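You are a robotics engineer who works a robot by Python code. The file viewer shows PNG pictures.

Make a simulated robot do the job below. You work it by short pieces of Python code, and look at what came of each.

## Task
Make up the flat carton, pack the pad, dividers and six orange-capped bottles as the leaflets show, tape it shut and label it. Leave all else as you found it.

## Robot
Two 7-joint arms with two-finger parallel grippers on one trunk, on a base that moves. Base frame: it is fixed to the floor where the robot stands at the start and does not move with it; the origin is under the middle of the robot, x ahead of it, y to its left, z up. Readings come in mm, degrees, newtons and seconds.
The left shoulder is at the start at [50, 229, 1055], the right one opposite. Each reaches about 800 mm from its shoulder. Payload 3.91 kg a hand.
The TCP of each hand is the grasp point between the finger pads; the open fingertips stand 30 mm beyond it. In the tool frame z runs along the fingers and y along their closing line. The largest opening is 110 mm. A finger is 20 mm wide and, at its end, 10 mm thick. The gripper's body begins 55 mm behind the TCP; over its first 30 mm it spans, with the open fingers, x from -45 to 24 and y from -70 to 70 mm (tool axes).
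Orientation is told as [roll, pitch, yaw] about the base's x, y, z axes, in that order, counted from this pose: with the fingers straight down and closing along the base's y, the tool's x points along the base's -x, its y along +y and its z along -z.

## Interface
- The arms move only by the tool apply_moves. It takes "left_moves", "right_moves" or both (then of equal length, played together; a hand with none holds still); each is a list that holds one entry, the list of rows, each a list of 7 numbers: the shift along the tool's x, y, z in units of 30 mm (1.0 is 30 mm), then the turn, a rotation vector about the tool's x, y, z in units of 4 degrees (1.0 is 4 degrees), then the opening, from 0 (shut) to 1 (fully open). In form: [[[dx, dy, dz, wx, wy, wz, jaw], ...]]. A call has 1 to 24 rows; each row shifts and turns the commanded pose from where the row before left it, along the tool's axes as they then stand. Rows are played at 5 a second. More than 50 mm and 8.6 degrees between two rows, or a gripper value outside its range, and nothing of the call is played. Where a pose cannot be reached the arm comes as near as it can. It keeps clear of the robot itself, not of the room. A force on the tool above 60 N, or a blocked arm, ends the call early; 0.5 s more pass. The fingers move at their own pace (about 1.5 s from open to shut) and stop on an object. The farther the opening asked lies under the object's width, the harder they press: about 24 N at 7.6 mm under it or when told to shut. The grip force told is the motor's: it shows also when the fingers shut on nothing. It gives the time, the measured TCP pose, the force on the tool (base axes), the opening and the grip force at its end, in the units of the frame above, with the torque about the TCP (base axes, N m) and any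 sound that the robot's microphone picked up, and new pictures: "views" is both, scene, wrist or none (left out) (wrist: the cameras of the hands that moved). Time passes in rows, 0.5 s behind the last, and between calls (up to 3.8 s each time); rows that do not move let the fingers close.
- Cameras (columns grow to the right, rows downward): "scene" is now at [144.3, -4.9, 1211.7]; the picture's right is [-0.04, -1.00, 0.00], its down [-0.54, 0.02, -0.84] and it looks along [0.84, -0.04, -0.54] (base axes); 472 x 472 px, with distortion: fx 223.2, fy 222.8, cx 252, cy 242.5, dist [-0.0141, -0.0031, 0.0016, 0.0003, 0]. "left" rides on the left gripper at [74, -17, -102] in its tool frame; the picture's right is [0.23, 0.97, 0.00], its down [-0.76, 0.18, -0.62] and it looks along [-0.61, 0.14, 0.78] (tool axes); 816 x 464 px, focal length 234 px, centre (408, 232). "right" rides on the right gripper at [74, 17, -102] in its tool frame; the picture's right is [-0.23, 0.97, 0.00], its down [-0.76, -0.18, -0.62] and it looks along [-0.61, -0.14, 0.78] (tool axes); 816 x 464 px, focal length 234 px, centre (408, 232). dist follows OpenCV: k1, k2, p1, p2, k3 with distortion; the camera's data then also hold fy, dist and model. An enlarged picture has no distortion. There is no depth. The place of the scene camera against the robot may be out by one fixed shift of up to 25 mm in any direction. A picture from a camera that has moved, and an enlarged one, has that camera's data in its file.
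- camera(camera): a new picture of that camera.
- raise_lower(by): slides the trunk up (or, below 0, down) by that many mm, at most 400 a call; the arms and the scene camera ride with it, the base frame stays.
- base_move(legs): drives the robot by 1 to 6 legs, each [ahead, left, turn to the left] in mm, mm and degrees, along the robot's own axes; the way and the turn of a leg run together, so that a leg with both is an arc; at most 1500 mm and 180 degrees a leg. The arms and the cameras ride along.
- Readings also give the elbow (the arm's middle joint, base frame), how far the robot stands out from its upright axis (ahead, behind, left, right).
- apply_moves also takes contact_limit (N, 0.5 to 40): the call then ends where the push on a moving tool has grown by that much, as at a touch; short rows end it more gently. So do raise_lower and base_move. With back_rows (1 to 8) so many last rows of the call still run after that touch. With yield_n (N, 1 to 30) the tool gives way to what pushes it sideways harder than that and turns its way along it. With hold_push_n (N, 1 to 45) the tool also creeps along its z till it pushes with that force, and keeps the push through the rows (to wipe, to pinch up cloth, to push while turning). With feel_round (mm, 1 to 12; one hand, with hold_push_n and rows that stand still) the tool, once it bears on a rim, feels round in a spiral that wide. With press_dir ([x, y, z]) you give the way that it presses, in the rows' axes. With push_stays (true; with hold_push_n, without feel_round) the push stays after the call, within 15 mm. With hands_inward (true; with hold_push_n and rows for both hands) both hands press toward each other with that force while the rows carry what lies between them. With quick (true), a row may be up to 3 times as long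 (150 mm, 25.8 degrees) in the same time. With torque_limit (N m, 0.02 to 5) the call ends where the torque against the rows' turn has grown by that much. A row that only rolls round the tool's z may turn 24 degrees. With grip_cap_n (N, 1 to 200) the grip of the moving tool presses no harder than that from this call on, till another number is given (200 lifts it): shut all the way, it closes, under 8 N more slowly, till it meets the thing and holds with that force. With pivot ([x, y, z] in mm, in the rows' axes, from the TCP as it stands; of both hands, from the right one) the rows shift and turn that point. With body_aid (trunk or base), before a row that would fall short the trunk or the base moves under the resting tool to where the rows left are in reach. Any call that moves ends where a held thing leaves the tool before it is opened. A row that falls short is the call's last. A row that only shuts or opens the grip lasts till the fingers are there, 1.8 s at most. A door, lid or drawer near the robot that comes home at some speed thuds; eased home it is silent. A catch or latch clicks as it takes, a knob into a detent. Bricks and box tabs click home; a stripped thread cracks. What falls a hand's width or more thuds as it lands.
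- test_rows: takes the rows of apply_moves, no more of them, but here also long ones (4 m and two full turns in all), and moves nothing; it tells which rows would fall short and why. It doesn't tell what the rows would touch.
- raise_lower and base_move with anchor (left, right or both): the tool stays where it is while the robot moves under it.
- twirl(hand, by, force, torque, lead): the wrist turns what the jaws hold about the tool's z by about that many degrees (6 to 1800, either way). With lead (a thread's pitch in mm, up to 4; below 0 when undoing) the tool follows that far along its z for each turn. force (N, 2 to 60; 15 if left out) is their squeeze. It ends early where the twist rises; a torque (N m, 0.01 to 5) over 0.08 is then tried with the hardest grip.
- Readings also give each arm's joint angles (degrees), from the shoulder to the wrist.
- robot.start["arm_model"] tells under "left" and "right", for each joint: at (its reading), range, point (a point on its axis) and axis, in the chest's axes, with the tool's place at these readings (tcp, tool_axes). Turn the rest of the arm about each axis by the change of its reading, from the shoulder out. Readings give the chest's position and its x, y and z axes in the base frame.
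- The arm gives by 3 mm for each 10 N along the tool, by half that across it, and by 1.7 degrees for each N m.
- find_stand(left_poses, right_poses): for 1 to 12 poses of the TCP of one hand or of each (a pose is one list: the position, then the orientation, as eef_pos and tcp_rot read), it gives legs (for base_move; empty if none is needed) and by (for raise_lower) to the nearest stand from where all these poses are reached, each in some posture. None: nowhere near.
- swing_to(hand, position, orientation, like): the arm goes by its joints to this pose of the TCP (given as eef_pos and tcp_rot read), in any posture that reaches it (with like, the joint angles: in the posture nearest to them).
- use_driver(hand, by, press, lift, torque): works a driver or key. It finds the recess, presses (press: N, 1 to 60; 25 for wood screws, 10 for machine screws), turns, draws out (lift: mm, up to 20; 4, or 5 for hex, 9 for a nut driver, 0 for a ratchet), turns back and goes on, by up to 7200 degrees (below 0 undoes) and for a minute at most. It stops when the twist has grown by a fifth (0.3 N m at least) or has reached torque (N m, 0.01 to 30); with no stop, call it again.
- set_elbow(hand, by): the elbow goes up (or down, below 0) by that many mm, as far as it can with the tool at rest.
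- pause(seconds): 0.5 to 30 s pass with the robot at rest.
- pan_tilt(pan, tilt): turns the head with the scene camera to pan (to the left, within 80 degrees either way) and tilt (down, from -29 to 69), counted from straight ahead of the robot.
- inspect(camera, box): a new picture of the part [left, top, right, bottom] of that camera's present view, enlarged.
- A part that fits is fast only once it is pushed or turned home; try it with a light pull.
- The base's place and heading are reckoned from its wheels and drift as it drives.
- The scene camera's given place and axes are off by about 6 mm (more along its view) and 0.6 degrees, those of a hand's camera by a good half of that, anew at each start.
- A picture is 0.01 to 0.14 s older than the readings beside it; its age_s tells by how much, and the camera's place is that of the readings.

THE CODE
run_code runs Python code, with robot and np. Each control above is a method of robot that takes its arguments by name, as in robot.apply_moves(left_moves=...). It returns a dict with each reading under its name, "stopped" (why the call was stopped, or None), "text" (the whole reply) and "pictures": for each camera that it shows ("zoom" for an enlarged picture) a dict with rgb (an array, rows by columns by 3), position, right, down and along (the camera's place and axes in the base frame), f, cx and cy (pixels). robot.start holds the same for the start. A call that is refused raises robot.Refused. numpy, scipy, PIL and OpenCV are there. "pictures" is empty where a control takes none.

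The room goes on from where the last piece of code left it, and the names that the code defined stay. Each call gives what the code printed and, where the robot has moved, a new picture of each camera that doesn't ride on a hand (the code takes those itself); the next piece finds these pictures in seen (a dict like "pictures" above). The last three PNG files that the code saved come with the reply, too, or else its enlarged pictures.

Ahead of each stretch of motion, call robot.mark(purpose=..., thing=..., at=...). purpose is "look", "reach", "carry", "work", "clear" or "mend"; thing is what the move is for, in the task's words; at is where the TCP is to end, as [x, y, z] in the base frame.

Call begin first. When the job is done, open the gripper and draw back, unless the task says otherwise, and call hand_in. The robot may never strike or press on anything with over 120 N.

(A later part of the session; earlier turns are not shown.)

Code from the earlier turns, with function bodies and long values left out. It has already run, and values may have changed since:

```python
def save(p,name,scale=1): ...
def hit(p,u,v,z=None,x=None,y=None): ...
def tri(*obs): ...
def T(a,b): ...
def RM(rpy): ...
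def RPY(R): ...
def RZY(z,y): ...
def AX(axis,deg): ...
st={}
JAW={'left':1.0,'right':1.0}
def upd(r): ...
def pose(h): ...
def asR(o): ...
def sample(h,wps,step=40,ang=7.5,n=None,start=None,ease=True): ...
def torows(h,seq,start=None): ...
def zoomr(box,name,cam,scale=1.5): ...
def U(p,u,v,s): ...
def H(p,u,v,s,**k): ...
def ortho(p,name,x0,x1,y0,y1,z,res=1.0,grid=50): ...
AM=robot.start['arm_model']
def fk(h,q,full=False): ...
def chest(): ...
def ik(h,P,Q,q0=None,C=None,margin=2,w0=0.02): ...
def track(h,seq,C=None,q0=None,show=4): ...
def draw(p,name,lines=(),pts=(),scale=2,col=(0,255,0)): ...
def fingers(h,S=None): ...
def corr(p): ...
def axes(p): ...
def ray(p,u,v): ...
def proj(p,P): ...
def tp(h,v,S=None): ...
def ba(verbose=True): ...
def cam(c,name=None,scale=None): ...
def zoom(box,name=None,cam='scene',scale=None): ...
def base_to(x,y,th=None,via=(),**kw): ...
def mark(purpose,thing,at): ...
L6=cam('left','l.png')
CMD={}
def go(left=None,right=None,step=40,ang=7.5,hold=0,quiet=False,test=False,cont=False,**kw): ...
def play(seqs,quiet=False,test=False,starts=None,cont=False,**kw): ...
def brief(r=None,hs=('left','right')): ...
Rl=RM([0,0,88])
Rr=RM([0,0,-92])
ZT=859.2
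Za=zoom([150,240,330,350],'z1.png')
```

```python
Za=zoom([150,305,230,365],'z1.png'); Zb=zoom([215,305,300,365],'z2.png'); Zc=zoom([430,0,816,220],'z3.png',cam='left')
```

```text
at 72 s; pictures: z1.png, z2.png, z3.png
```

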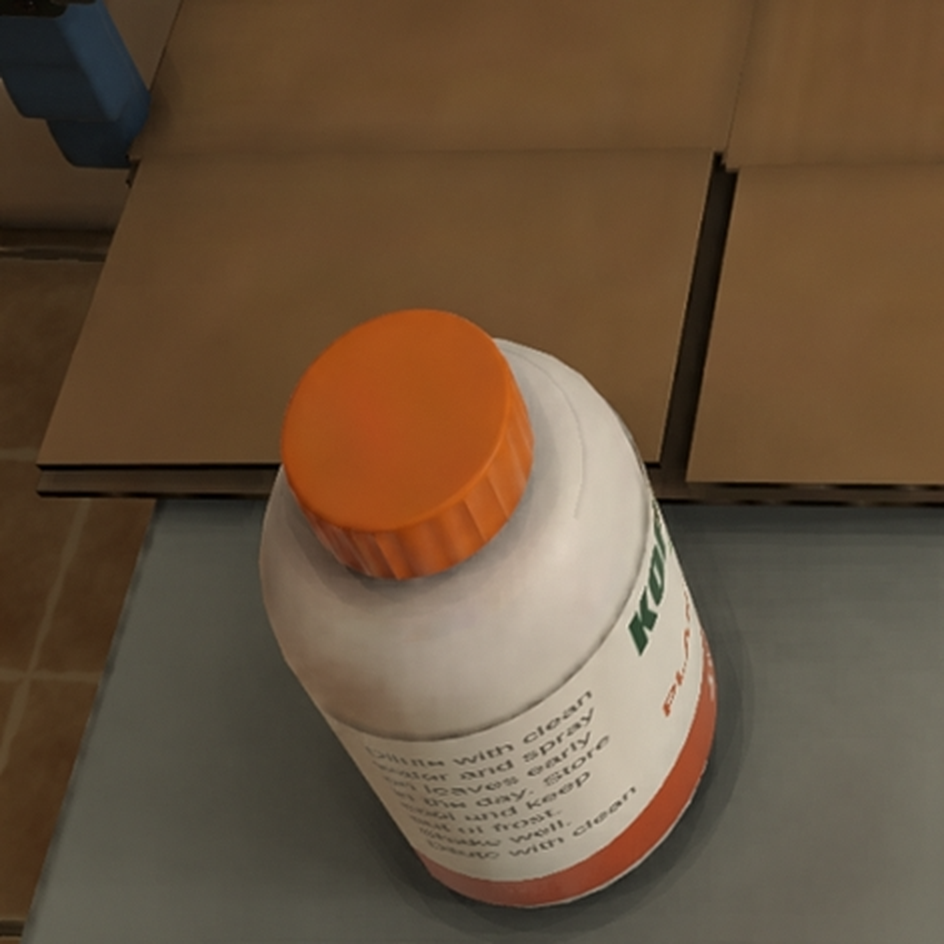

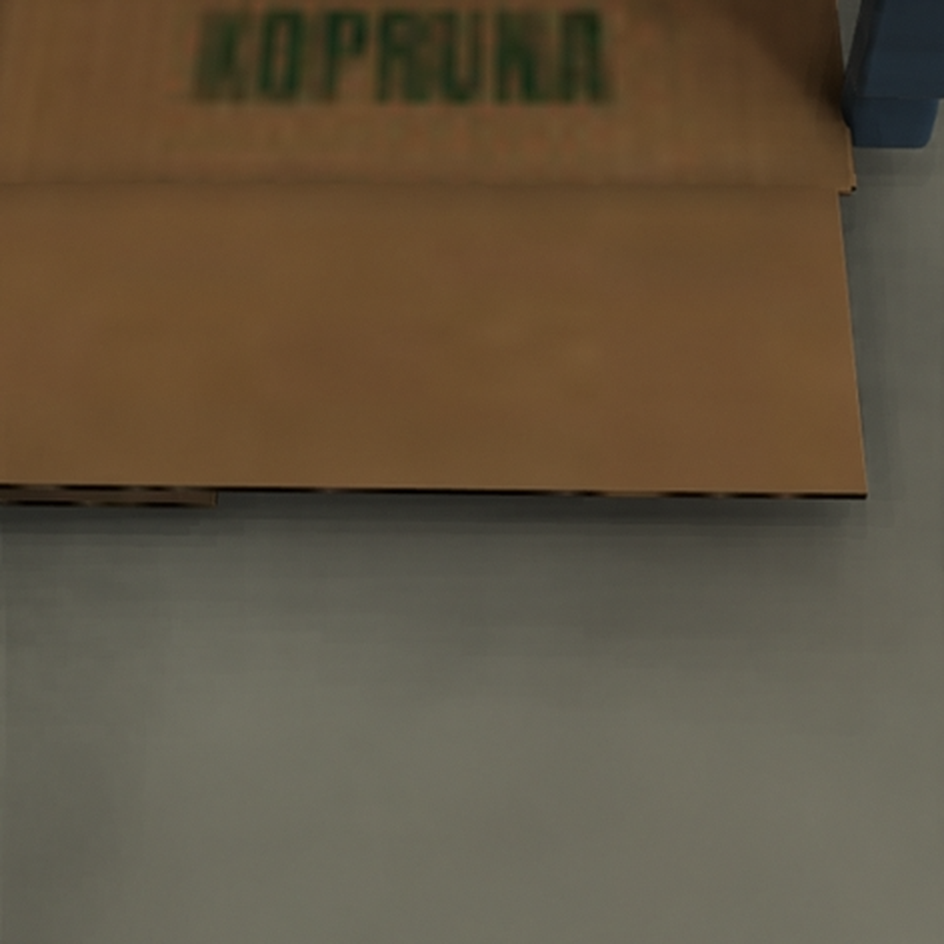

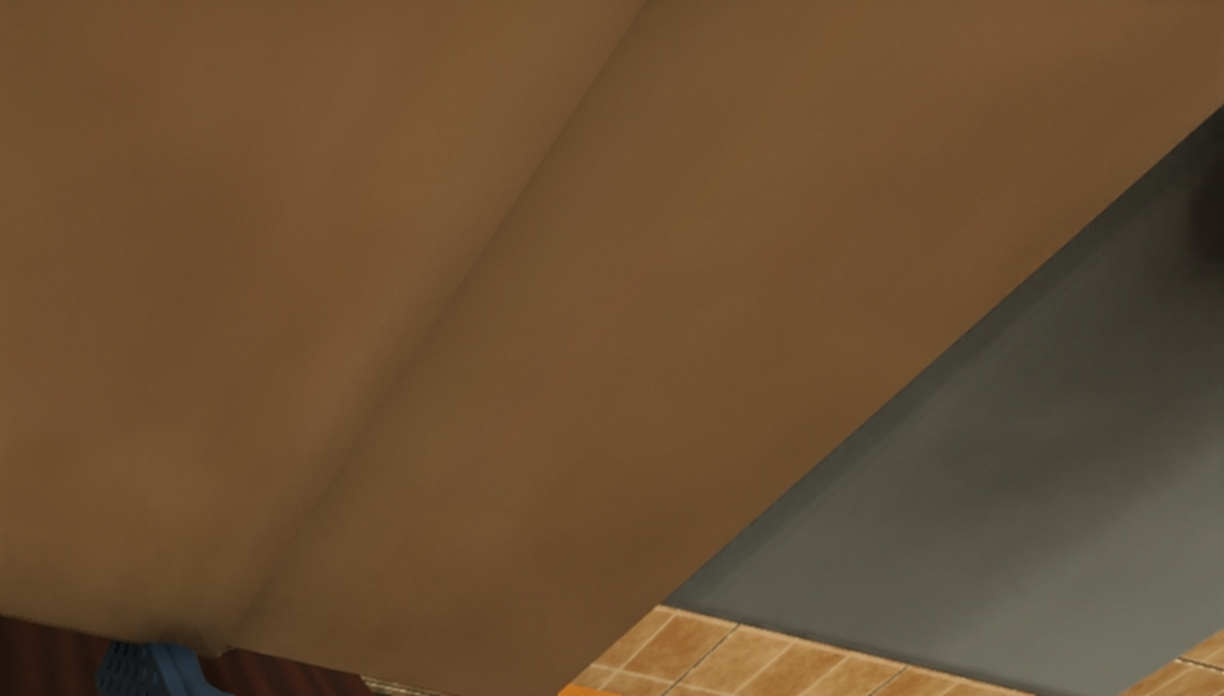

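```python
def rotabout(PR,c,Rw,t=(0,0,0)):
    p,R=PR; c=np.array(c,float); return (c+Rw@(p-c)+np.array(t,float),Rw@R)
CMD['left']=(np.array([765,176,882.]),Rl)
Rw=AX([1,0,0],-8)
l1=rotabout(CMD['left'],[765,168,863],Rw,[0,-3,0]); r1=rotabout(CMD['right'],[752,-155,885],Rw,[0,3,8])
l2=(l1[0]+[0,-5,0],l1[1]); r2=(r1[0]+[0,5,2],r1[1])
r=go(left=[l1,l2],right=[r1,r2],step=2.5,ang=2,cont=True,contact_limit=24,hold=2)
Za=zoom([150,240,330,370],'z1.png')
```

```text
left p [765.6, 184.9, 877.6] rot [-0.1, 5.5, 87.9] F [0.8, 21.5, -1.6] M [0.4, 0.04, -0.19] w 71.4 g 0.2 elb [566, 369, 1216] q [84, 47, -116, 89, -89, 56, -51]
right p [754.0, -163.9, 918.7] rot [0.2, -9.4, -92.1] F [-0.3, -23.2, 2.3] M [-0.49, 0.0, 0.01] w 60.8 g 0.4 elb [631, -399, 1169] q [75, 21, -95, 88, -107, 88, -19]
at 74 s; pictures: scene, z1.png
```

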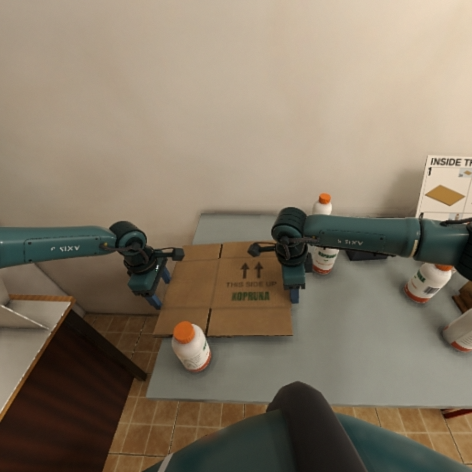

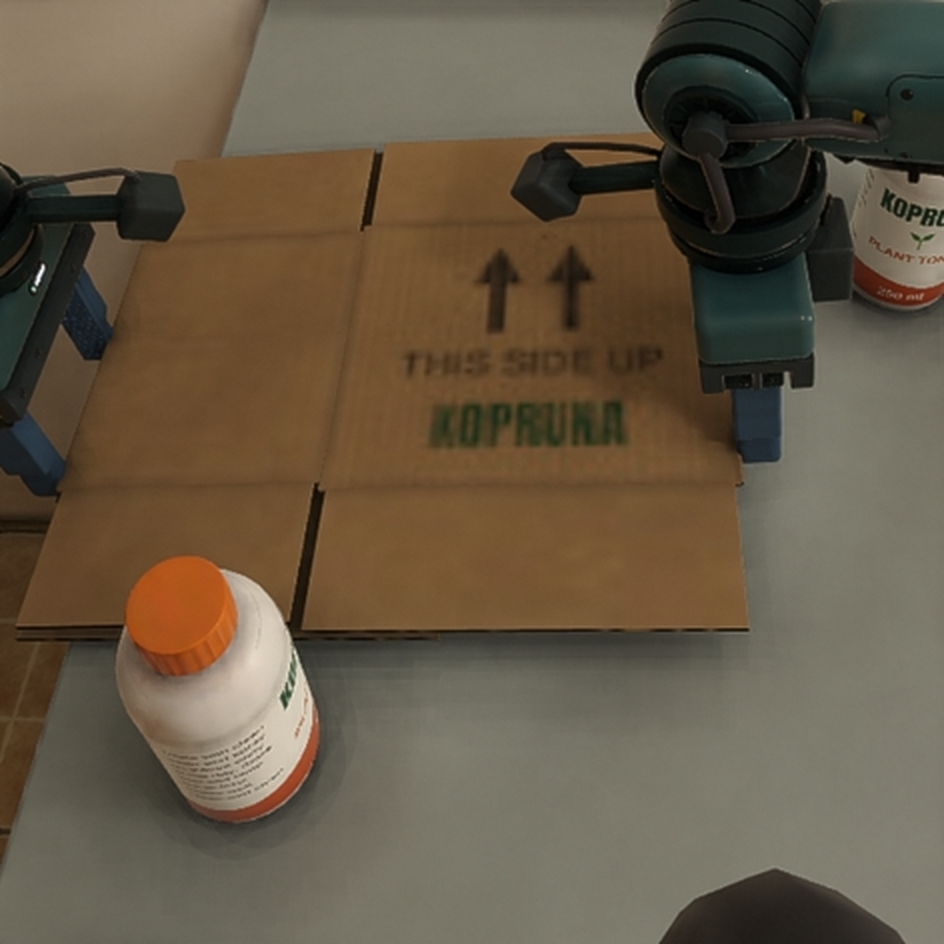

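```python
Za=zoom([150,305,230,365],'z1.png')
def prof(Z,u,v0,v1):
    col=Z['rgb'][v0//2:v1//2,u//2-3:u//2+4].astype(float).mean((1,2)); print(u,[(v0+2*i,int(c)) for i,c in enumerate(col)])
for u in (60,240,760,900): prof(Za,u,446,516)
```

```text
60 [(446, 68), (448, 67), (450, 68), (452, 67), (454, 67), (456, 67), (458, 67), (460, 66), (462, 65), (464, 73), (466, 59), (468, 12), (470, 1), (472, 6), (474, 22), (476, 29), (478, 29), (480, 30), (482, 33), (484, 37), (486, 41), (488, 43), (490, 44), (492, 48), (494, 21), (496, 4), (498, 7), (500, 27), (502, 51), (504, 50), (506, 49), (508, 50), (510, 49), (512, 49), (514, 50)]
240 [(446, 65), (448, 65), (450, 65), (452, 66), (454, 66), (456, 66), (458, 66), (460, 68), (462, 65), (464, 22), (466, 1), (468, 1), (470, 12), (472, 24), (474, 24), (476, 25), (478, 27), (480, 29), (482, 30), (484, 32), (486, 38), (488, 39), (490, 43), (492, 42), (494, 25), (496, 17), (498, 16), (500, 22), (502, 29), (504, 31), (506, 33), (508, 34), (510, 39), (512, 41), (514, 44)]
760 [(446, 78), (448, 77), (450, 77), (452, 78), (454, 77), (456, 77), (458, 78), (460, 77), (462, 78), (464, 77), (466, 77), (468, 77), (470, 80), (472, 81), (474, 51), (476, 12), (478, 2), (480, 11), (482, 37), (484, 37), (486, 35), (488, 35), (490, 35), (492, 33), (494, 31), (496, 31), (498, 35), (500, 43), (502, 42), (504, 42), (506, 43), (508, 43), (510, 44), (512, 44), (514, 44)]
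900 [(446, 83), (448, 83), (450, 84), (452, 84), (454, 84), (456, 84), (458, 84), (460, 84), (462, 84), (464, 84), (466, 84), (468, 84), (470, 87), (472, 84), (474, 57), (476, 42), (478, 47), (480, 42), (482, 38), (484, 38), (486, 38), (488, 37), (490, 39), (492, 35), (494, 29), (496, 33), (498, 40), (500, 45), (502, 46), (504, 47), (506, 49), (508, 51), (510, 52), (512, 53), (514, 53)]
at 74 s; pictures: z1.png
```

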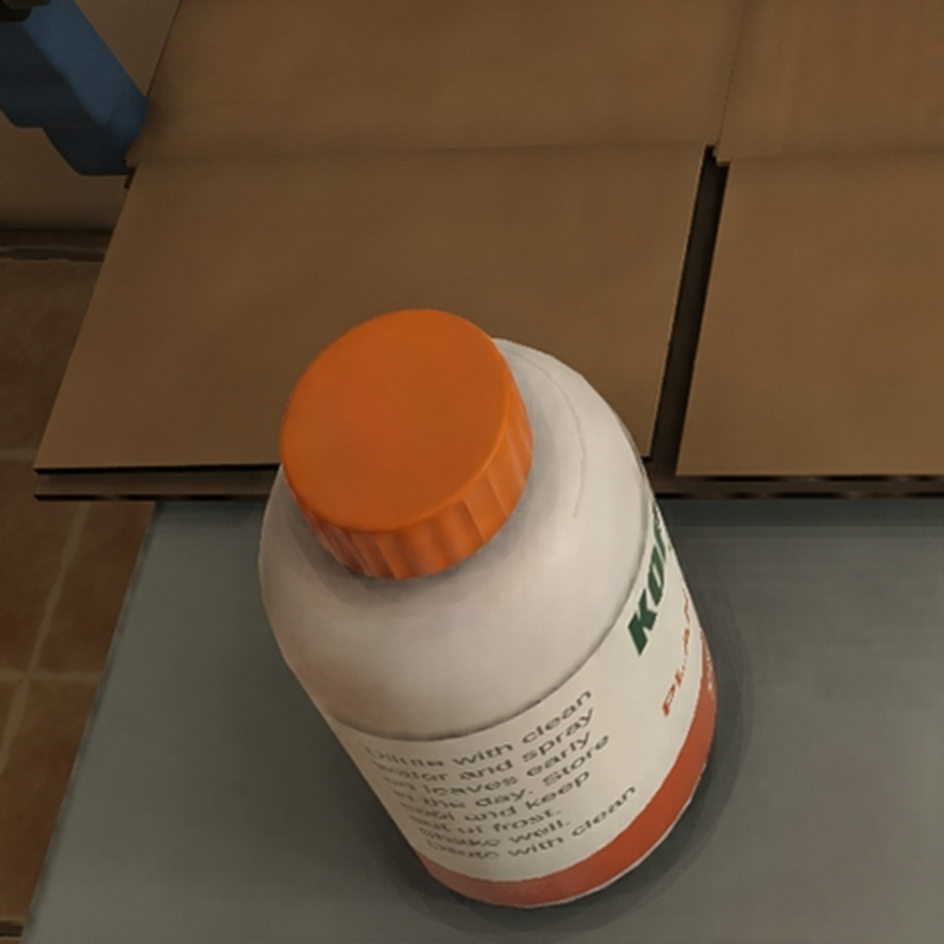

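```python
print(CMD['left'][0],CMD['right'][0])
mark('carry','flat carton',[570,-50,885])
L0,Rr0=CMD['left'],CMD['right']
r=go(left=[(L0[0]+[0,4,10],L0[1]),(L0[0]+[0,4,178],L0[1])],right=[(Rr0[0]+[0,-4,6],Rr0[1]),(Rr0[0]+[0,-5,156],Rr0[1])],step=18,cont=True)
S9=cam('scene','s.png')
```

```text
[765.  170.6 880.7] [ 752.  -153.4  921.1]
left p [766.0, 184.1, 1055.1] rot [0.0, 6.1, 87.8] F [-1.0, 18.0, -1.2] M [0.37, -0.01, -0.26] w 71.4 g 0.0 elb [536, 394, 1291] q [104, 54, -110, 100, -78, 77, -50]
right p [750.7, -168.2, 1075.6] rot [0.2, -8.9, -92.2] F [-0.7, -18.9, -0.1] M [-0.42, 0.06, -0.06] w 60.8 g 0.2 elb [634, -416, 1243] q [89, 24, -86, 95, -94, 102, -17]
at 76 s; pictures: scene, s.png
```

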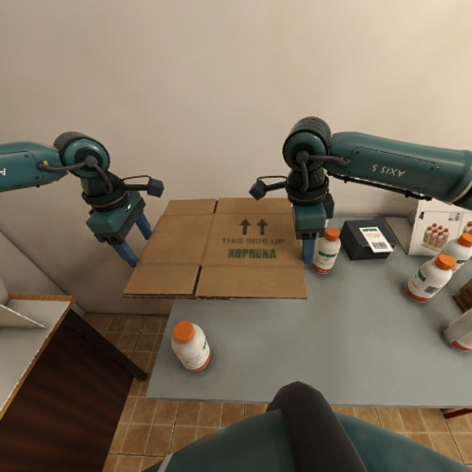

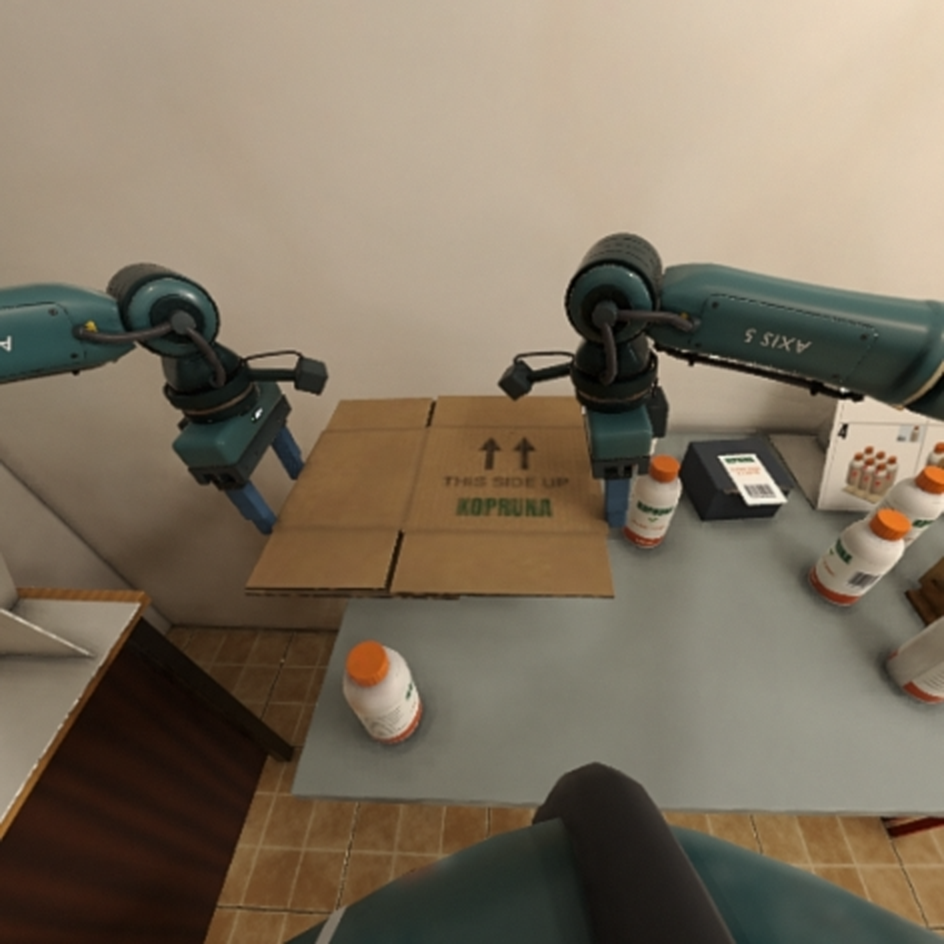

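```python
def snapc(): return {h:(chest()[1].T@(CMD[h][0]-chest()[0]),chest()[1].T@CMD[h][1]) for h in CMD}
def restc(s):
    c,A=chest()
    for h in s: CMD[h]=(A@s[h][0]+c,A@s[h][1])
s=snapc(); base_to(90,-170,0); restc(s)
S9=cam('scene','s.png'); Za=zoom([100,180,340,380],'z1.png')
```

```text
left p [559.5, 88.8, 1054.9] rot [0.0, 6.1, 88.0] F [0.5, 19.2, -2.0] M [0.42, -0.07, -0.29] w 71.4 g 0.0 elb [330, 296, 1288] q [104, 54, -110, 100, -78, 77, -50]
right p [546.2, -263.9, 1075.1] rot [0.1, -8.9, -92.2] F [0.4, -19.7, 0.1] M [-0.4, 0.1, -0.09] w 60.8 g 0.2 elb [432, -509, 1242] q [89, 24, -86, 95, -94, 102, -17]
base [88.2, -167.8, -0.0] chest [89.1, -171.3, 1248.8]
at 85 s; pictures: scene, s.png, z1.png
```

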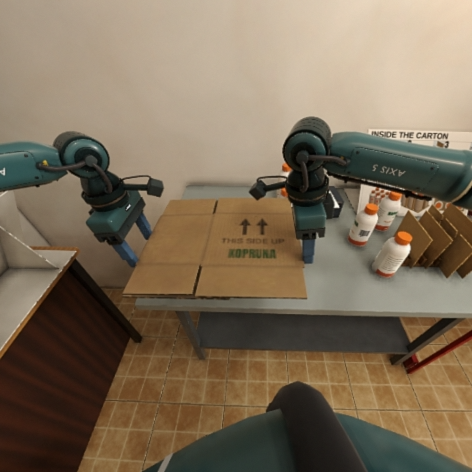

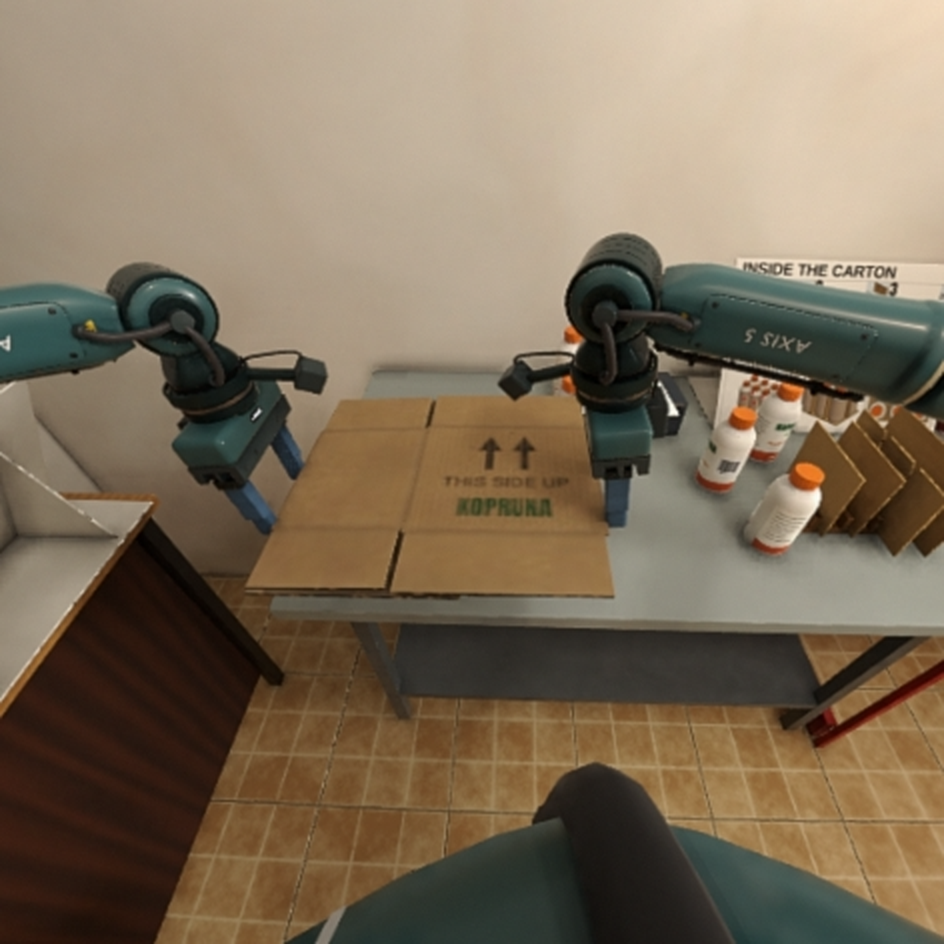

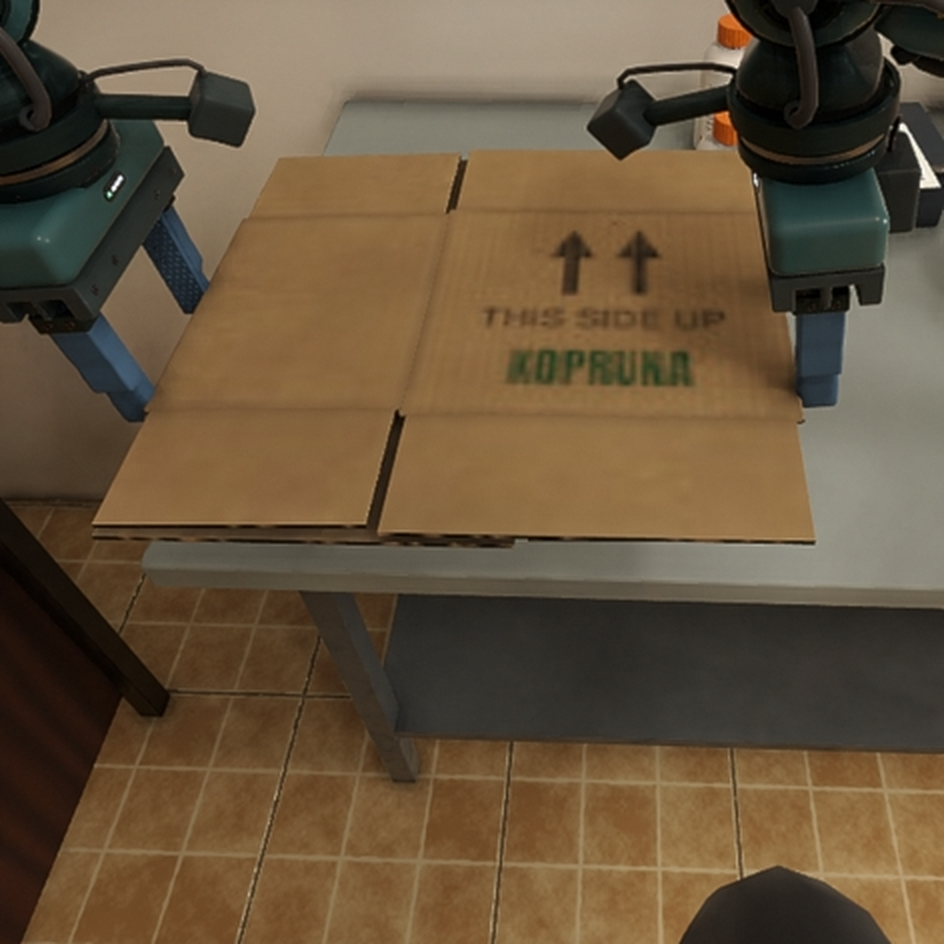

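```python
e1,e2=H(Za,160,566,2,z=ZT),H(Za,940,591,2,z=ZT); print('edge',e1,e2)
def xedge(y): return e1[0]+(y-e1[1])*(e2[0]-e1[0])/(e2[1]-e1[1])
for zl,zr in((1040,1052),(1045,1057)):
    a,b=H(Za,147,410,2,z=zl),H(Za,803,420,2,z=zr); print(a,b,np.linalg.norm(a-b))
print(xedge(-60),xedge(-390))
Rh=RZY([1,0,0],[0,0,1]); print(RPY(Rh))
seq=sample('right',[([540,-420,960],RM([0,0,-92])),([440,-330,900],RZY([1,0,-.6],[0,0,1])),([450,-300,830],Rh),([475,-215,860],Rh),([475,-260,905],AX([1,0,0],90)@Rh),([475,-275,900],AX([1,0,0],112)@Rh)])
track('right',seq,show=5);
play({'right':seq},test=True);
```

```text
edge [523.1 140.7 859.2] [ 503.3 -379.   859.2]
[ 509.5   78.2 1040. ] [ 492.5 -254.7 1052. ] 333.57790061202695
[ 505.4   74.8 1045. ] [ 488.4 -253.2 1057. ] 328.73329231119254
515.4429165441055 502.90115178986
[ 90.   0. -90.]
0 [ 545. -295. 1052.] q [ 86  31 -86  99 -96  99 -20] err 0.0 elb [ 415. -542. 1231.] wr [ 545. -272. 1241.]
5 [ 528. -409.  952.] q [  73   55  -90  111 -110   77  -31] err 0.0 elb [ 324. -644. 1193.] wr [ 503. -408. 1141.]
10 [ 465. -352.  915.] q [  97   30 -145  132 -162   75   42] err 16.9 elb [ 413. -546. 1266.] wr [ 344. -335. 1063.]
11 [ 452. -341.  908.] q [  92   21 -145  131 -162   88   50] err 29.8 elb [ 434. -499. 1244.] wr [ 319. -306. 1043.]
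12 [ 440. -330.  900.] q [  86   13 -145  129 -162  100   56] err 39.3 elb [ 442. -458. 1214.] wr [ 293. -282. 1021.]
13 [ 442. -324.  886.] q [  82    9 -145  124 -162  106   59] err 48.5 elb [ 442. -435. 1189.] wr [ 287. -265.  995.]
14 [ 444. -318.  872.] q [  77    5 -145  118 -162  111   61] err 57.7 elb [ 438. -416. 1165.] wr [ 283. -248.  969.]
15 [ 446. -312.  858.] q [  74    2 -145  112 -162  113   62] err 67.3 elb [ 433. -402. 1147.] wr [ 285. -234.  946.]
16 [ 448. -306.  844.] q [  71    0 -145  106 -162  113   63] err 78.1 elb [ 427. -391. 1133.] wr [ 290. -222.  925.]
17 [ 450. -300.  830.] q [  68   -1 -145  100 -162  113   64] err 89.8 elb [ 420. -381. 1118.] wr [ 296. -210.  903.]
18 [ 458. -272.  840.] q [  69   -5 -145   99 -162  113   63] err 79.4 elb [ 422. -363. 1125.] wr [ 297. -194.  909.]
19 [ 467. -243.  850.] q [  70   -8 -145   97 -162  113   62] err 69.0 elb [ 421. -345. 1131.] wr [ 298. -177.  914.]
20 [ 475. -215.  860.] q [  71  -12 -145   95 -162  113   61] err 58.8 elb [ 419. -327. 1137.] wr [ 300. -159.  917.]
21 [ 475. -219.  864.] q [  72  -11 -145   97 -162  113   69] err 58.9 elb [ 422. -329. 1141.] wr [ 301. -163.  921.]
22 [ 475. -222.  868.] q [  73  -11 -145   98 -162  113   76] err 58.9 elb [ 424. -332. 1144.] wr [ 301. -167.  925.]
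23 [ 475. -226.  871.] q [  74  -10 -145   99 -162  113   84] err 59.1 elb [ 426. -335. 1148.] wr [ 302. -171.  929.]
24 [ 475. -230.  875.] q [  75   -9 -145  101 -162  113   92] err 59.3 elb [ 428. -338. 1152.] wr [ 303. -175.  933.]
25 [ 475. -234.  879.] q [  75   -9 -145  102 -162  113   99] err 59.5 elb [ 430. -342. 1156.] wr [ 303. -179.  937.]
26 [ 475. -238.  882.] q [  76   -8 -145  103 -162  113  107] err 59.7 elb [ 432. -345. 1160.] wr [ 304. -183.  941.]
27 [ 475. -241.  886.] q [  77   -8 -145  104 -162  113  115] err 60.0 elb [ 433. -348. 1164.] wr [ 304. -187.  945.]
28 [ 475. -245.  890.] q [  78   -7 -145  105 -162  113  122] err 60.3 elb [ 435. -351. 1168.] wr [ 305. -191.  950.]
29 [ 475. -249.  894.] q [  79   -6 -145  107 -162  113  130] err 60.6 elb [ 437. -354. 1172.] wr [ 305. -195.  954.]
30 [ 475. -252.  898.] q [  79   -6 -145  108 -162  113  138] err 61.0 elb [ 438. -357. 1176.] wr [ 306. -198.  958.]
31 [ 475. -256.  901.] q [  80   -5 -145  109 -162  113  145] err 61.4 elb [ 440. -360. 1180.] wr [ 306. -202.  962.]
32 [ 475. -260.  905.] q [  81   -5 -145  110 -162  113  153] err 61.7 elb [ 441. -363. 1184.] wr [ 307. -206.  966.]
33 [ 475. -265.  903.] q [  81   -4 -145  110 -162  113  160] err 63.5 elb [ 441. -367. 1183.] wr [ 307. -208.  966.]
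34 [ 475. -270.  902.] q [  81   -3 -145  110 -162  113  168] err 65.3 elb [ 441. -370. 1182.] wr [ 308. -211.  965.]
35 [ 475. -275.  900.] q [  80   -3 -145  110 -162  113  170] err 68.7 elb [ 441. -373. 1181.] wr [ 310. -212.  964.]
right hand would fall short: row 6, 7, 8, 9, 10, 11, 12, 13, 14, 15, 16, 17, 18 (row 6: joint 5 at its end (1 is at the shoulder); short by 35.0 mm and 14.0 degrees; another posture of the arm reaches the last pose; with body_aid the robot looks for a place from which the rows are in reach)
at 85 s; pictures: scene
```

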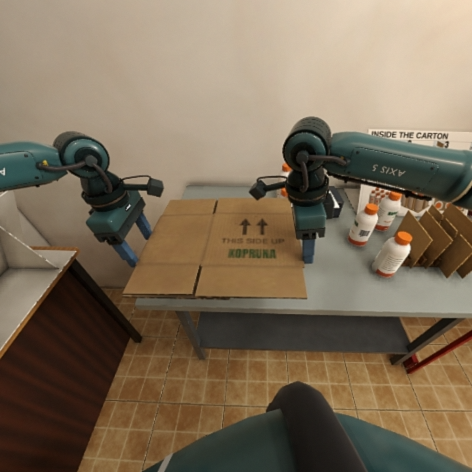

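```python
def rotv(a,t):
    a=np.asarray(a,float); t=np.asarray(t,float); K=np.array([[0,-a[2],a[1]],[a[2],0,-a[0]],[-a[1],a[0],0]])
    return np.eye(3)+np.sin(t)[...,None,None]*K+(1-np.cos(t))[...,None,None]*(K@K)
def sp1(a,p,q):
    p=p-(p@a)[...,None]*a; q=q-(q@a)[...,None]*a
    return np.arctan2(np.cross(p,q)@a,(p*q).sum(-1))
def dec3(a1,a2,a3,R,sg):
    q=R@a3; p=a3; c=a1@a2; al=(c*(a2@p)-q@a1)/(c*c-1); be=(c*(q@a1)-a2@p)/(c*c-1); cr=np.cross(a1,a2)
    g2=(1-al*al-be*be-2*al*be*c)/(cr@cr); z=al[:,None]*a1+be[:,None]*a2+(sg*np.sqrt(np.maximum(g2,0)))[:,None]*cr
    t2=sp1(a2,np.broadcast_to(p,z.shape),z); t1=sp1(a1,z,q)
    R3=np.swapaxes(rotv(a1,t1)@rotv(a2,t2),1,2)@R; v=np.cross(a3,a2); t3=sp1(a3,np.broadcast_to(v,z.shape),R3@v)
    return np.stack([t1,t2,t3],1)
GEO={}
for h in('left','right'):
    m=AM[h]; A_=np.array(m['axis']); A_=A_/np.linalg.norm(A_,axis=1)[:,None]; P_=np.array(m['point']); T_=np.array(m['tool_axes']).T
    u_,_,v_=np.linalg.svd(T_); T_=u_@v_
    q4=np.arange(0,150,.25); W=(rotv(A_[3],np.radians(q4-m['at'][3]))@(P_[5]-P_[3]))+P_[3]; D=np.linalg.norm(W-P_[1],axis=1); i0=int(np.argmax(D))
    GEO[h]=dict(A=A_,P=P_,T=T_,wt=T_.T@(P_[5]-np.array(m['tcp'])),q4=q4[i0:],D=D[i0:],at=np.array(m['at']),rg=np.array(m['range']))
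PSI=np.radians(np.arange(-40,131,4))
def aik(h,P,Q,C=None):
    """returns q[2(wrist),npsi,7], margin, elbow(world), wrist(world); psi=0 elbow down, 90 elbow out"""
    g=GEO[h]; c,A=chest() if C is None else (np.array(C[:3],float),AX([0,0,1],C[3] if len(C)>3 else 0))
    Pc=A.T@(np.array(P,float)-c); Qc=A.T@asR(Q); Wr=Pc+Qc@g['wt']; S=g['P'][1]; d=np.linalg.norm(Wr-S)
    if d>g['D'][0]-1 or d<g['D'][-1]: return None
    q4=np.interp(-d,-g['D'],g['q4']); R4=rotv(g['A'][3],np.radians(q4-g['at'][3])); W0=R4@(g['P'][5]-g['P'][3])+g['P'][3]
    a0=(W0-S)/np.linalg.norm(W0-S); b0=g['P'][3]-S; b0=b0-a0*(b0@a0); b0/=np.linalg.norm(b0); F0=np.stack([a0,b0,np.cross(a0,b0)],1)
    a=(Wr-S)/d; sgn=1 if h=='left' else -1
    ref=np.array([-.3,0,-1.]); dn=ref-a*(ref@a); dn/=np.linalg.norm(dn); ou=np.cross(a,dn)*sgn
    b=np.cos(PSI)[:,None]*dn+np.sin(PSI)[:,None]*ou; F=np.stack([np.broadcast_to(a,b.shape),b,np.cross(a,b)],2); Rs=F@F0.T
    wrap=lambda x,mid:(x-mid+180)%360-180+mid
    mid=g['rg'].mean(1); best=None
    for sg in(1,-1):
        t=wrap(np.degrees(dec3(*g['A'][:3],Rs,sg))+g['at'][:3],mid[:3]); mg=np.minimum(t-g['rg'][:3,0],g['rg'][:3,1]-t).min(1)
        if best is None: best=(t,mg)
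        else: k=mg>best[1]; best=(np.where(k[:,None],t,best[0]),np.maximum(mg,best[1]))
    Rw=np.swapaxes(Rs@R4,1,2)@(Qc@g['T'].T); out=[]
    for sg in(1,-1):
        t=wrap(np.degrees(dec3(*g['A'][4:],Rw,sg))+g['at'][4:],0); out.append(np.c_[best[0],np.full(len(PSI),q4),t])
    out=np.array(out)
    if out[0,:,5].mean()<0: out=out[::-1]
    mg=np.minimum(out-g['rg'][:,0],g['rg'][:,1]-out); mg[...,3]=np.minimum(g['rg'][3,1]-q4,60)
    return out,mg.min(2),(Rs@(g['P'][3]-S)+S)@A.T+c,A@Wr+c
def sols(h,P,Q,C=None,every=4):
    s=aik(h,P,Q,C)
    if s is None: print('out of reach'); return
    print('wrist',s[3])
    for b in(0,1):
        for i in range(0,len(PSI),every):
            if s[1][b,i]>0: print(' br',b,'psi',int(round(np.degrees(PSI[i]))),np.round(s[0][b,i]).astype(int),'m %d'%s[1][b,i],'elb',np.round(s[2][i]))
def plan(h,seq,C=None,q0=None,show=4,maxd=28,psir=(-10,125)):
    """best bottleneck margin along seq with bounded joint steps"""
    prev=None; back=[]; SS=[]; okp=(np.degrees(PSI)>=psir[0])&(np.degrees(PSI)<=psir[1])
    for k,s in enumerate(seq):
        r=aik(h,s[0],s[1],C)
        if r is None:
            if show: print('out of reach at',k,np.round(s[0]))
            return -99,None
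        q=r[0].reshape(-1,7); m=np.where(np.r_[okp,okp],r[1].ravel(),-200); SS.append((q,m,np.r_[r[2],r[2]],r[3]))
        cost=np.exp(-np.clip(m,-30,60)/8)*20
        if prev is None:
            val=cost+(0 if q0 is None else np.where(np.abs(q-np.array(q0)).max(1)<maxd,0,1e6)+np.abs(q-np.array(q0)).sum(1)*.02); back.append(None)
        else:
            dq=np.abs(q[:,None]-prev[0][None]); tot=prev[1][None]+(dq**2).sum(2)*.002+np.where(dq.max(2)>maxd,1e6,0)
            j=tot.argmin(1); val=tot.min(1)+cost; back.append(j)
        prev=(q,val)
    i=int(prev[1].argmin()); jump=prev[1][i]>=1e6; path=[]
    for k in range(len(seq)-1,-1,-1):
        path.append((SS[k][0][i],SS[k][1][i],SS[k][2][i],SS[k][3])); i=i if back[k] is None else back[k][i]
    path=path[::-1]; mm=min(p[1] for p in path)
    if show:
        for k,p in enumerate(path):
            if k%show==0 or k==len(path)-1: print(k,np.round(seq[k][0]),'q',np.round(p[0]).astype(int),'m %d'%p[1],'elb',np.round(p[2]),'wr',np.round(p[3]))
        print('min margin',round(mm),'JUMP' if jump else '')
    return (-50 if jump else mm),path
sols('right',*pose('right'),every=6); print(st['right_joint angles'])
for ang in(0,110):
    print('roll',ang); sols('right',[470,-230,870],AX([1,0,0],ang)@Rh,every=5)
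    print('roll',ang,'other side'); sols('right',[470,-230,870],AX([1,0,0],ang+180)@Rh,every=5)
```

```text
wrist [ 547.  -234.5 1262.8]
 br 0 psi 80 [  78   23  -73   95 -103  112  -19] m 3 elb [ 428. -502. 1196.]
 br 0 psi 104 [ 97  24 -97  95 -86  94 -17] m 20 elb [ 428. -510. 1284.]
 br 0 psi 128 [ 115   19 -120   95  -70   76  -21] m 26 elb [ 414. -484. 1367.]
 br 1 psi 80 [  78   23  -73   95   77 -112  161] m 3 elb [ 428. -502. 1196.]
 br 1 psi 104 [ 97  24 -97  95  94 -94 163] m 9 elb [ 428. -510. 1284.]
 br 1 psi 128 [ 115   19 -120   95  110  -76  159] m 13 elb [ 414. -484. 1367.]
[88.8, 24.3, -85.6, 95.2, -93.6, 102.4, -17.4]
roll 0
wrist [ 280. -230.  870.]
 br 0 psi -20 [-27 -10 -22  96  35  26  39] m 12 elb [  17. -337.  970.]
 br 0 psi 0 [-20   2 -35  96  64  38  20] m 25 elb [  47. -402.  952.]
 br 0 psi 20 [-10  13 -50  96  82  52  14] m 36 elb [  97. -456.  946.]
 br 0 psi 40 [  3  21 -67  96  95  67  13] m 43 elb [ 161. -493.  953.]
 br 0 psi 60 [ 18  24 -87  96 108  82  17] m 33 elb [ 231. -508.  972.]
 br 0 psi 80 [  34   22 -107   96  121   95   23] m 19 elb [ 298. -500. 1001.]
 br 0 psi 100 [  48   16 -125   96  136  107   32] m 7 elb [ 355. -469. 1037.]
 br 1 psi -20 [ -27  -10  -22   96 -145  -26 -141] m 12 elb [  17. -337.  970.]
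 br 1 psi 0 [ -20    2  -35   96 -116  -38 -160] m 12 elb [  47. -402.  952.]
 br 1 psi 20 [ -10   13  -50   96  -98  -52 -166] m 5 elb [  97. -456.  946.]
 br 1 psi 40 [   3   21  -67   96  -85  -67 -167] m 5 elb [ 161. -493.  953.]
 br 1 psi 60 [  18   24  -87   96  -72  -82 -163] m 8 elb [ 231. -508.  972.]
 br 1 psi 80 [  34   22 -107   96  -59  -95 -157] m 14 elb [ 298. -500. 1001.]
 br 1 psi 100 [  48   16 -125   96  -44 -107 -148] m 7 elb [ 355. -469. 1037.]
roll 0 other side
wrist [ 280. -230.  870.]
 br 0 psi -20 [ -27  -10  -22   96   35   26 -141] m 12 elb [  17. -337.  970.]
 br 0 psi 0 [ -20    2  -35   96   64   38 -160] m 12 elb [  47. -402.  952.]
 br 0 psi 20 [ -10   13  -50   96   82   52 -166] m 5 elb [  97. -456.  946.]
 br 0 psi 40 [   3   21  -68   96   95   67 -167] m 5 elb [ 161. -493.  953.]
 br 0 psi 60 [  18   24  -87   96  108   82 -163] m 8 elb [ 231. -508.  972.]
 br 0 psi 80 [  34   22 -107   96  121   95 -157] m 14 elb [ 298. -500. 1001.]
 br 0 psi 100 [  48   16 -125   96  136  107 -148] m 7 elb [ 355. -469. 1037.]
 br 1 psi -20 [ -27  -10  -22   96 -145  -26   39] m 12 elb [  17. -337.  970.]
 br 1 psi 0 [ -20    2  -35   96 -116  -38   20] m 25 elb [  47. -402.  952.]
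 br 1 psi 20 [-10  13 -50  96 -98 -52  14] m 36 elb [  97. -456.  946.]
 br 1 psi 40 [  3  21 -68  96 -85 -67  13] m 43 elb [ 161. -493.  953.]
 br 1 psi 60 [ 18  24 -87  96 -72 -82  17] m 33 elb [ 231. -508.  972.]
 br 1 psi 80 [  34   22 -107   96  -59  -95   23] m 19 elb [ 298. -500. 1001.]
 br 1 psi 100 [  48   16 -125   96  -44 -107   32] m 7 elb [ 355. -469. 1037.]
roll 110
wrist [ 280. -230.  870.]
 br 0 psi -20 [-27 -10 -22  96  35  26 149] m 12 elb [  17. -337.  970.]
 br 0 psi 0 [-20   2 -35  96  64  38 130] m 25 elb [  47. -402.  952.]
 br 0 psi 20 [-10  13 -50  96  82  52 124] m 36 elb [  97. -456.  946.]
 br 0 psi 40 [  3  21 -68  96  95  67 123] m 43 elb [ 161. -493.  953.]
 br 0 psi 60 [ 18  24 -87  96 108  82 127] m 33 elb [ 231. -508.  972.]
 br 0 psi 80 [  34   22 -107   96  121   95  133] m 19 elb [ 298. -500. 1001.]
 br 0 psi 100 [  48   16 -125   96  136  107  142] m 7 elb [ 355. -469. 1036.]
 br 1 psi -20 [ -27  -10  -22   96 -145  -26  -31] m 12 elb [  17. -337.  970.]
 br 1 psi 0 [ -20    2  -35   96 -116  -38  -50] m 25 elb [  47. -402.  952.]
 br 1 psi 20 [-10  13 -50  96 -98 -52 -56] m 36 elb [  97. -456.  946.]
 br 1 psi 40 [  3  21 -68  96 -85 -67 -57] m 43 elb [ 161. -493.  953.]
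 br 1 psi 60 [ 18  24 -87  96 -72 -82 -53] m 33 elb [ 231. -508.  972.]
 br 1 psi 80 [  34   22 -107   96  -59  -95  -47] m 19 elb [ 298. -500. 1001.]
 br 1 psi 100 [  48   16 -125   96  -44 -107  -38] m 7 elb [ 355. -469. 1036.]
roll 110 other side
wrist [ 280. -230.  870.]
 br 0 psi -20 [-27 -10 -22  96  35  26 -31] m 12 elb [  17. -337.  970.]
 br 0 psi 0 [-20   2 -35  96  64  38 -50] m 25 elb [  47. -402.  952.]
 br 0 psi 20 [-10  13 -50  96  82  52 -56] m 36 elb [  97. -456.  946.]
 br 0 psi 40 [  3  21 -67  96  95  67 -57] m 43 elb [ 161. -493.  953.]
 br 0 psi 60 [ 18  24 -87  96 108  82 -53] m 33 elb [ 231. -508.  972.]
 br 0 psi 80 [  34   22 -107   96  121   95  -47] m 19 elb [ 298. -500. 1001.]
 br 0 psi 100 [  48   16 -125   96  136  107  -38] m 7 elb [ 355. -469. 1037.]
 br 1 psi -20 [ -27  -10  -22   96 -145  -26  149] m 12 elb [  17. -337.  970.]
 br 1 psi 0 [ -20    2  -35   96 -116  -38  130] m 25 elb [  47. -402.  952.]
 br 1 psi 20 [-10  13 -50  96 -98 -52 124] m 36 elb [  97. -456.  946.]
 br 1 psi 40 [  3  21 -67  96 -85 -67 123] m 43 elb [ 161. -493.  953.]
 br 1 psi 60 [ 18  24 -87  96 -72 -82 127] m 33 elb [ 231. -508.  972.]
 br 1 psi 80 [  34   22 -107   96  -59  -95  133] m 19 elb [ 298. -500. 1001.]
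 br 1 psi 100 [  48   16 -125   96  -44 -107  142] m 7 elb [ 355. -469. 1037.]
at 85 s; pictures: none, as the robot has not moved
```

```python
mark('carry','flat carton',[562,-52,893])
L0,Rr0=CMD['left'],CMD['right']; print(L0[0],Rr0[0])
r=go(left=[(L0[0]+[3,-115,0],L0[1]),(L0[0]+[3,-140,-30],L0[1]),(L0[0]+[3,-140,-140],L0[1]),(L0[0]+[3,-140,-160],L0[1])],
     right=[(Rr0[0]+[3,-115,0],Rr0[1]),(Rr0[0]+[3,-140,-33],Rr0[1]),(Rr0[0]+[3,-140,-158],Rr0[1]),(Rr0[0]+[3,-140,-180],Rr0[1])],step=22,cont=True)
mark('clear','flat carton',[562,-48,930])
L0,Rr0=CMD['left'],CMD['right']
r=go(left=[(L0[0]+[0,13,0],L0[1])],right=[(Rr0[0]+[0,-16,0],Rr0[1])],step=4,cont=True)
S9=cam('scene','s.png'); Za=zoom([180,240,380,400],'z1.png')
```

```text
[ 560.3   80.  1060. ] [ 547.4 -253.  1078.5]
left p [561.2, -50.3, 895.5] rot [0.2, 6.1, 88.2] F [-0.5, 12.5, 0.2] M [0.25, 0.07, -0.02] w 71.5 g 0.8 elb [415, 194, 1218] q [85, 30, -114, 89, -90, 58, -33]
right p [550.5, -402.6, 893.7] rot [0.2, -8.7, -91.8] F [-0.5, -13.5, 0.1] M [-0.3, -0.02, 0.09] w 60.8 g 0.2 elb [366, -596, 1165] q [71, 42, -94, 94, -111, 82, -33]
left p [560.8, -44.9, 895.7] rot [-0.3, 7.2, 87.9] F [-0.7, -0.1, -0.3] M [0.02, -0.01, 0.01] w 71.4 g 0.0 elb [413, 201, 1221] q [85, 31, -114, 90, -90, 58, -34]
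right p [549.7, -411.8, 896.0] rot [0.3, -7.6, -91.6] F [-0.2, -1.5, 0.6] M [-0.03, -0.03, 0.0] w 60.7 g 0.2 elb [358, -603, 1169] q [70, 44, -93, 95, -110, 80, -35]
at 89 s; pictures: scene, s.png, z1.png
```

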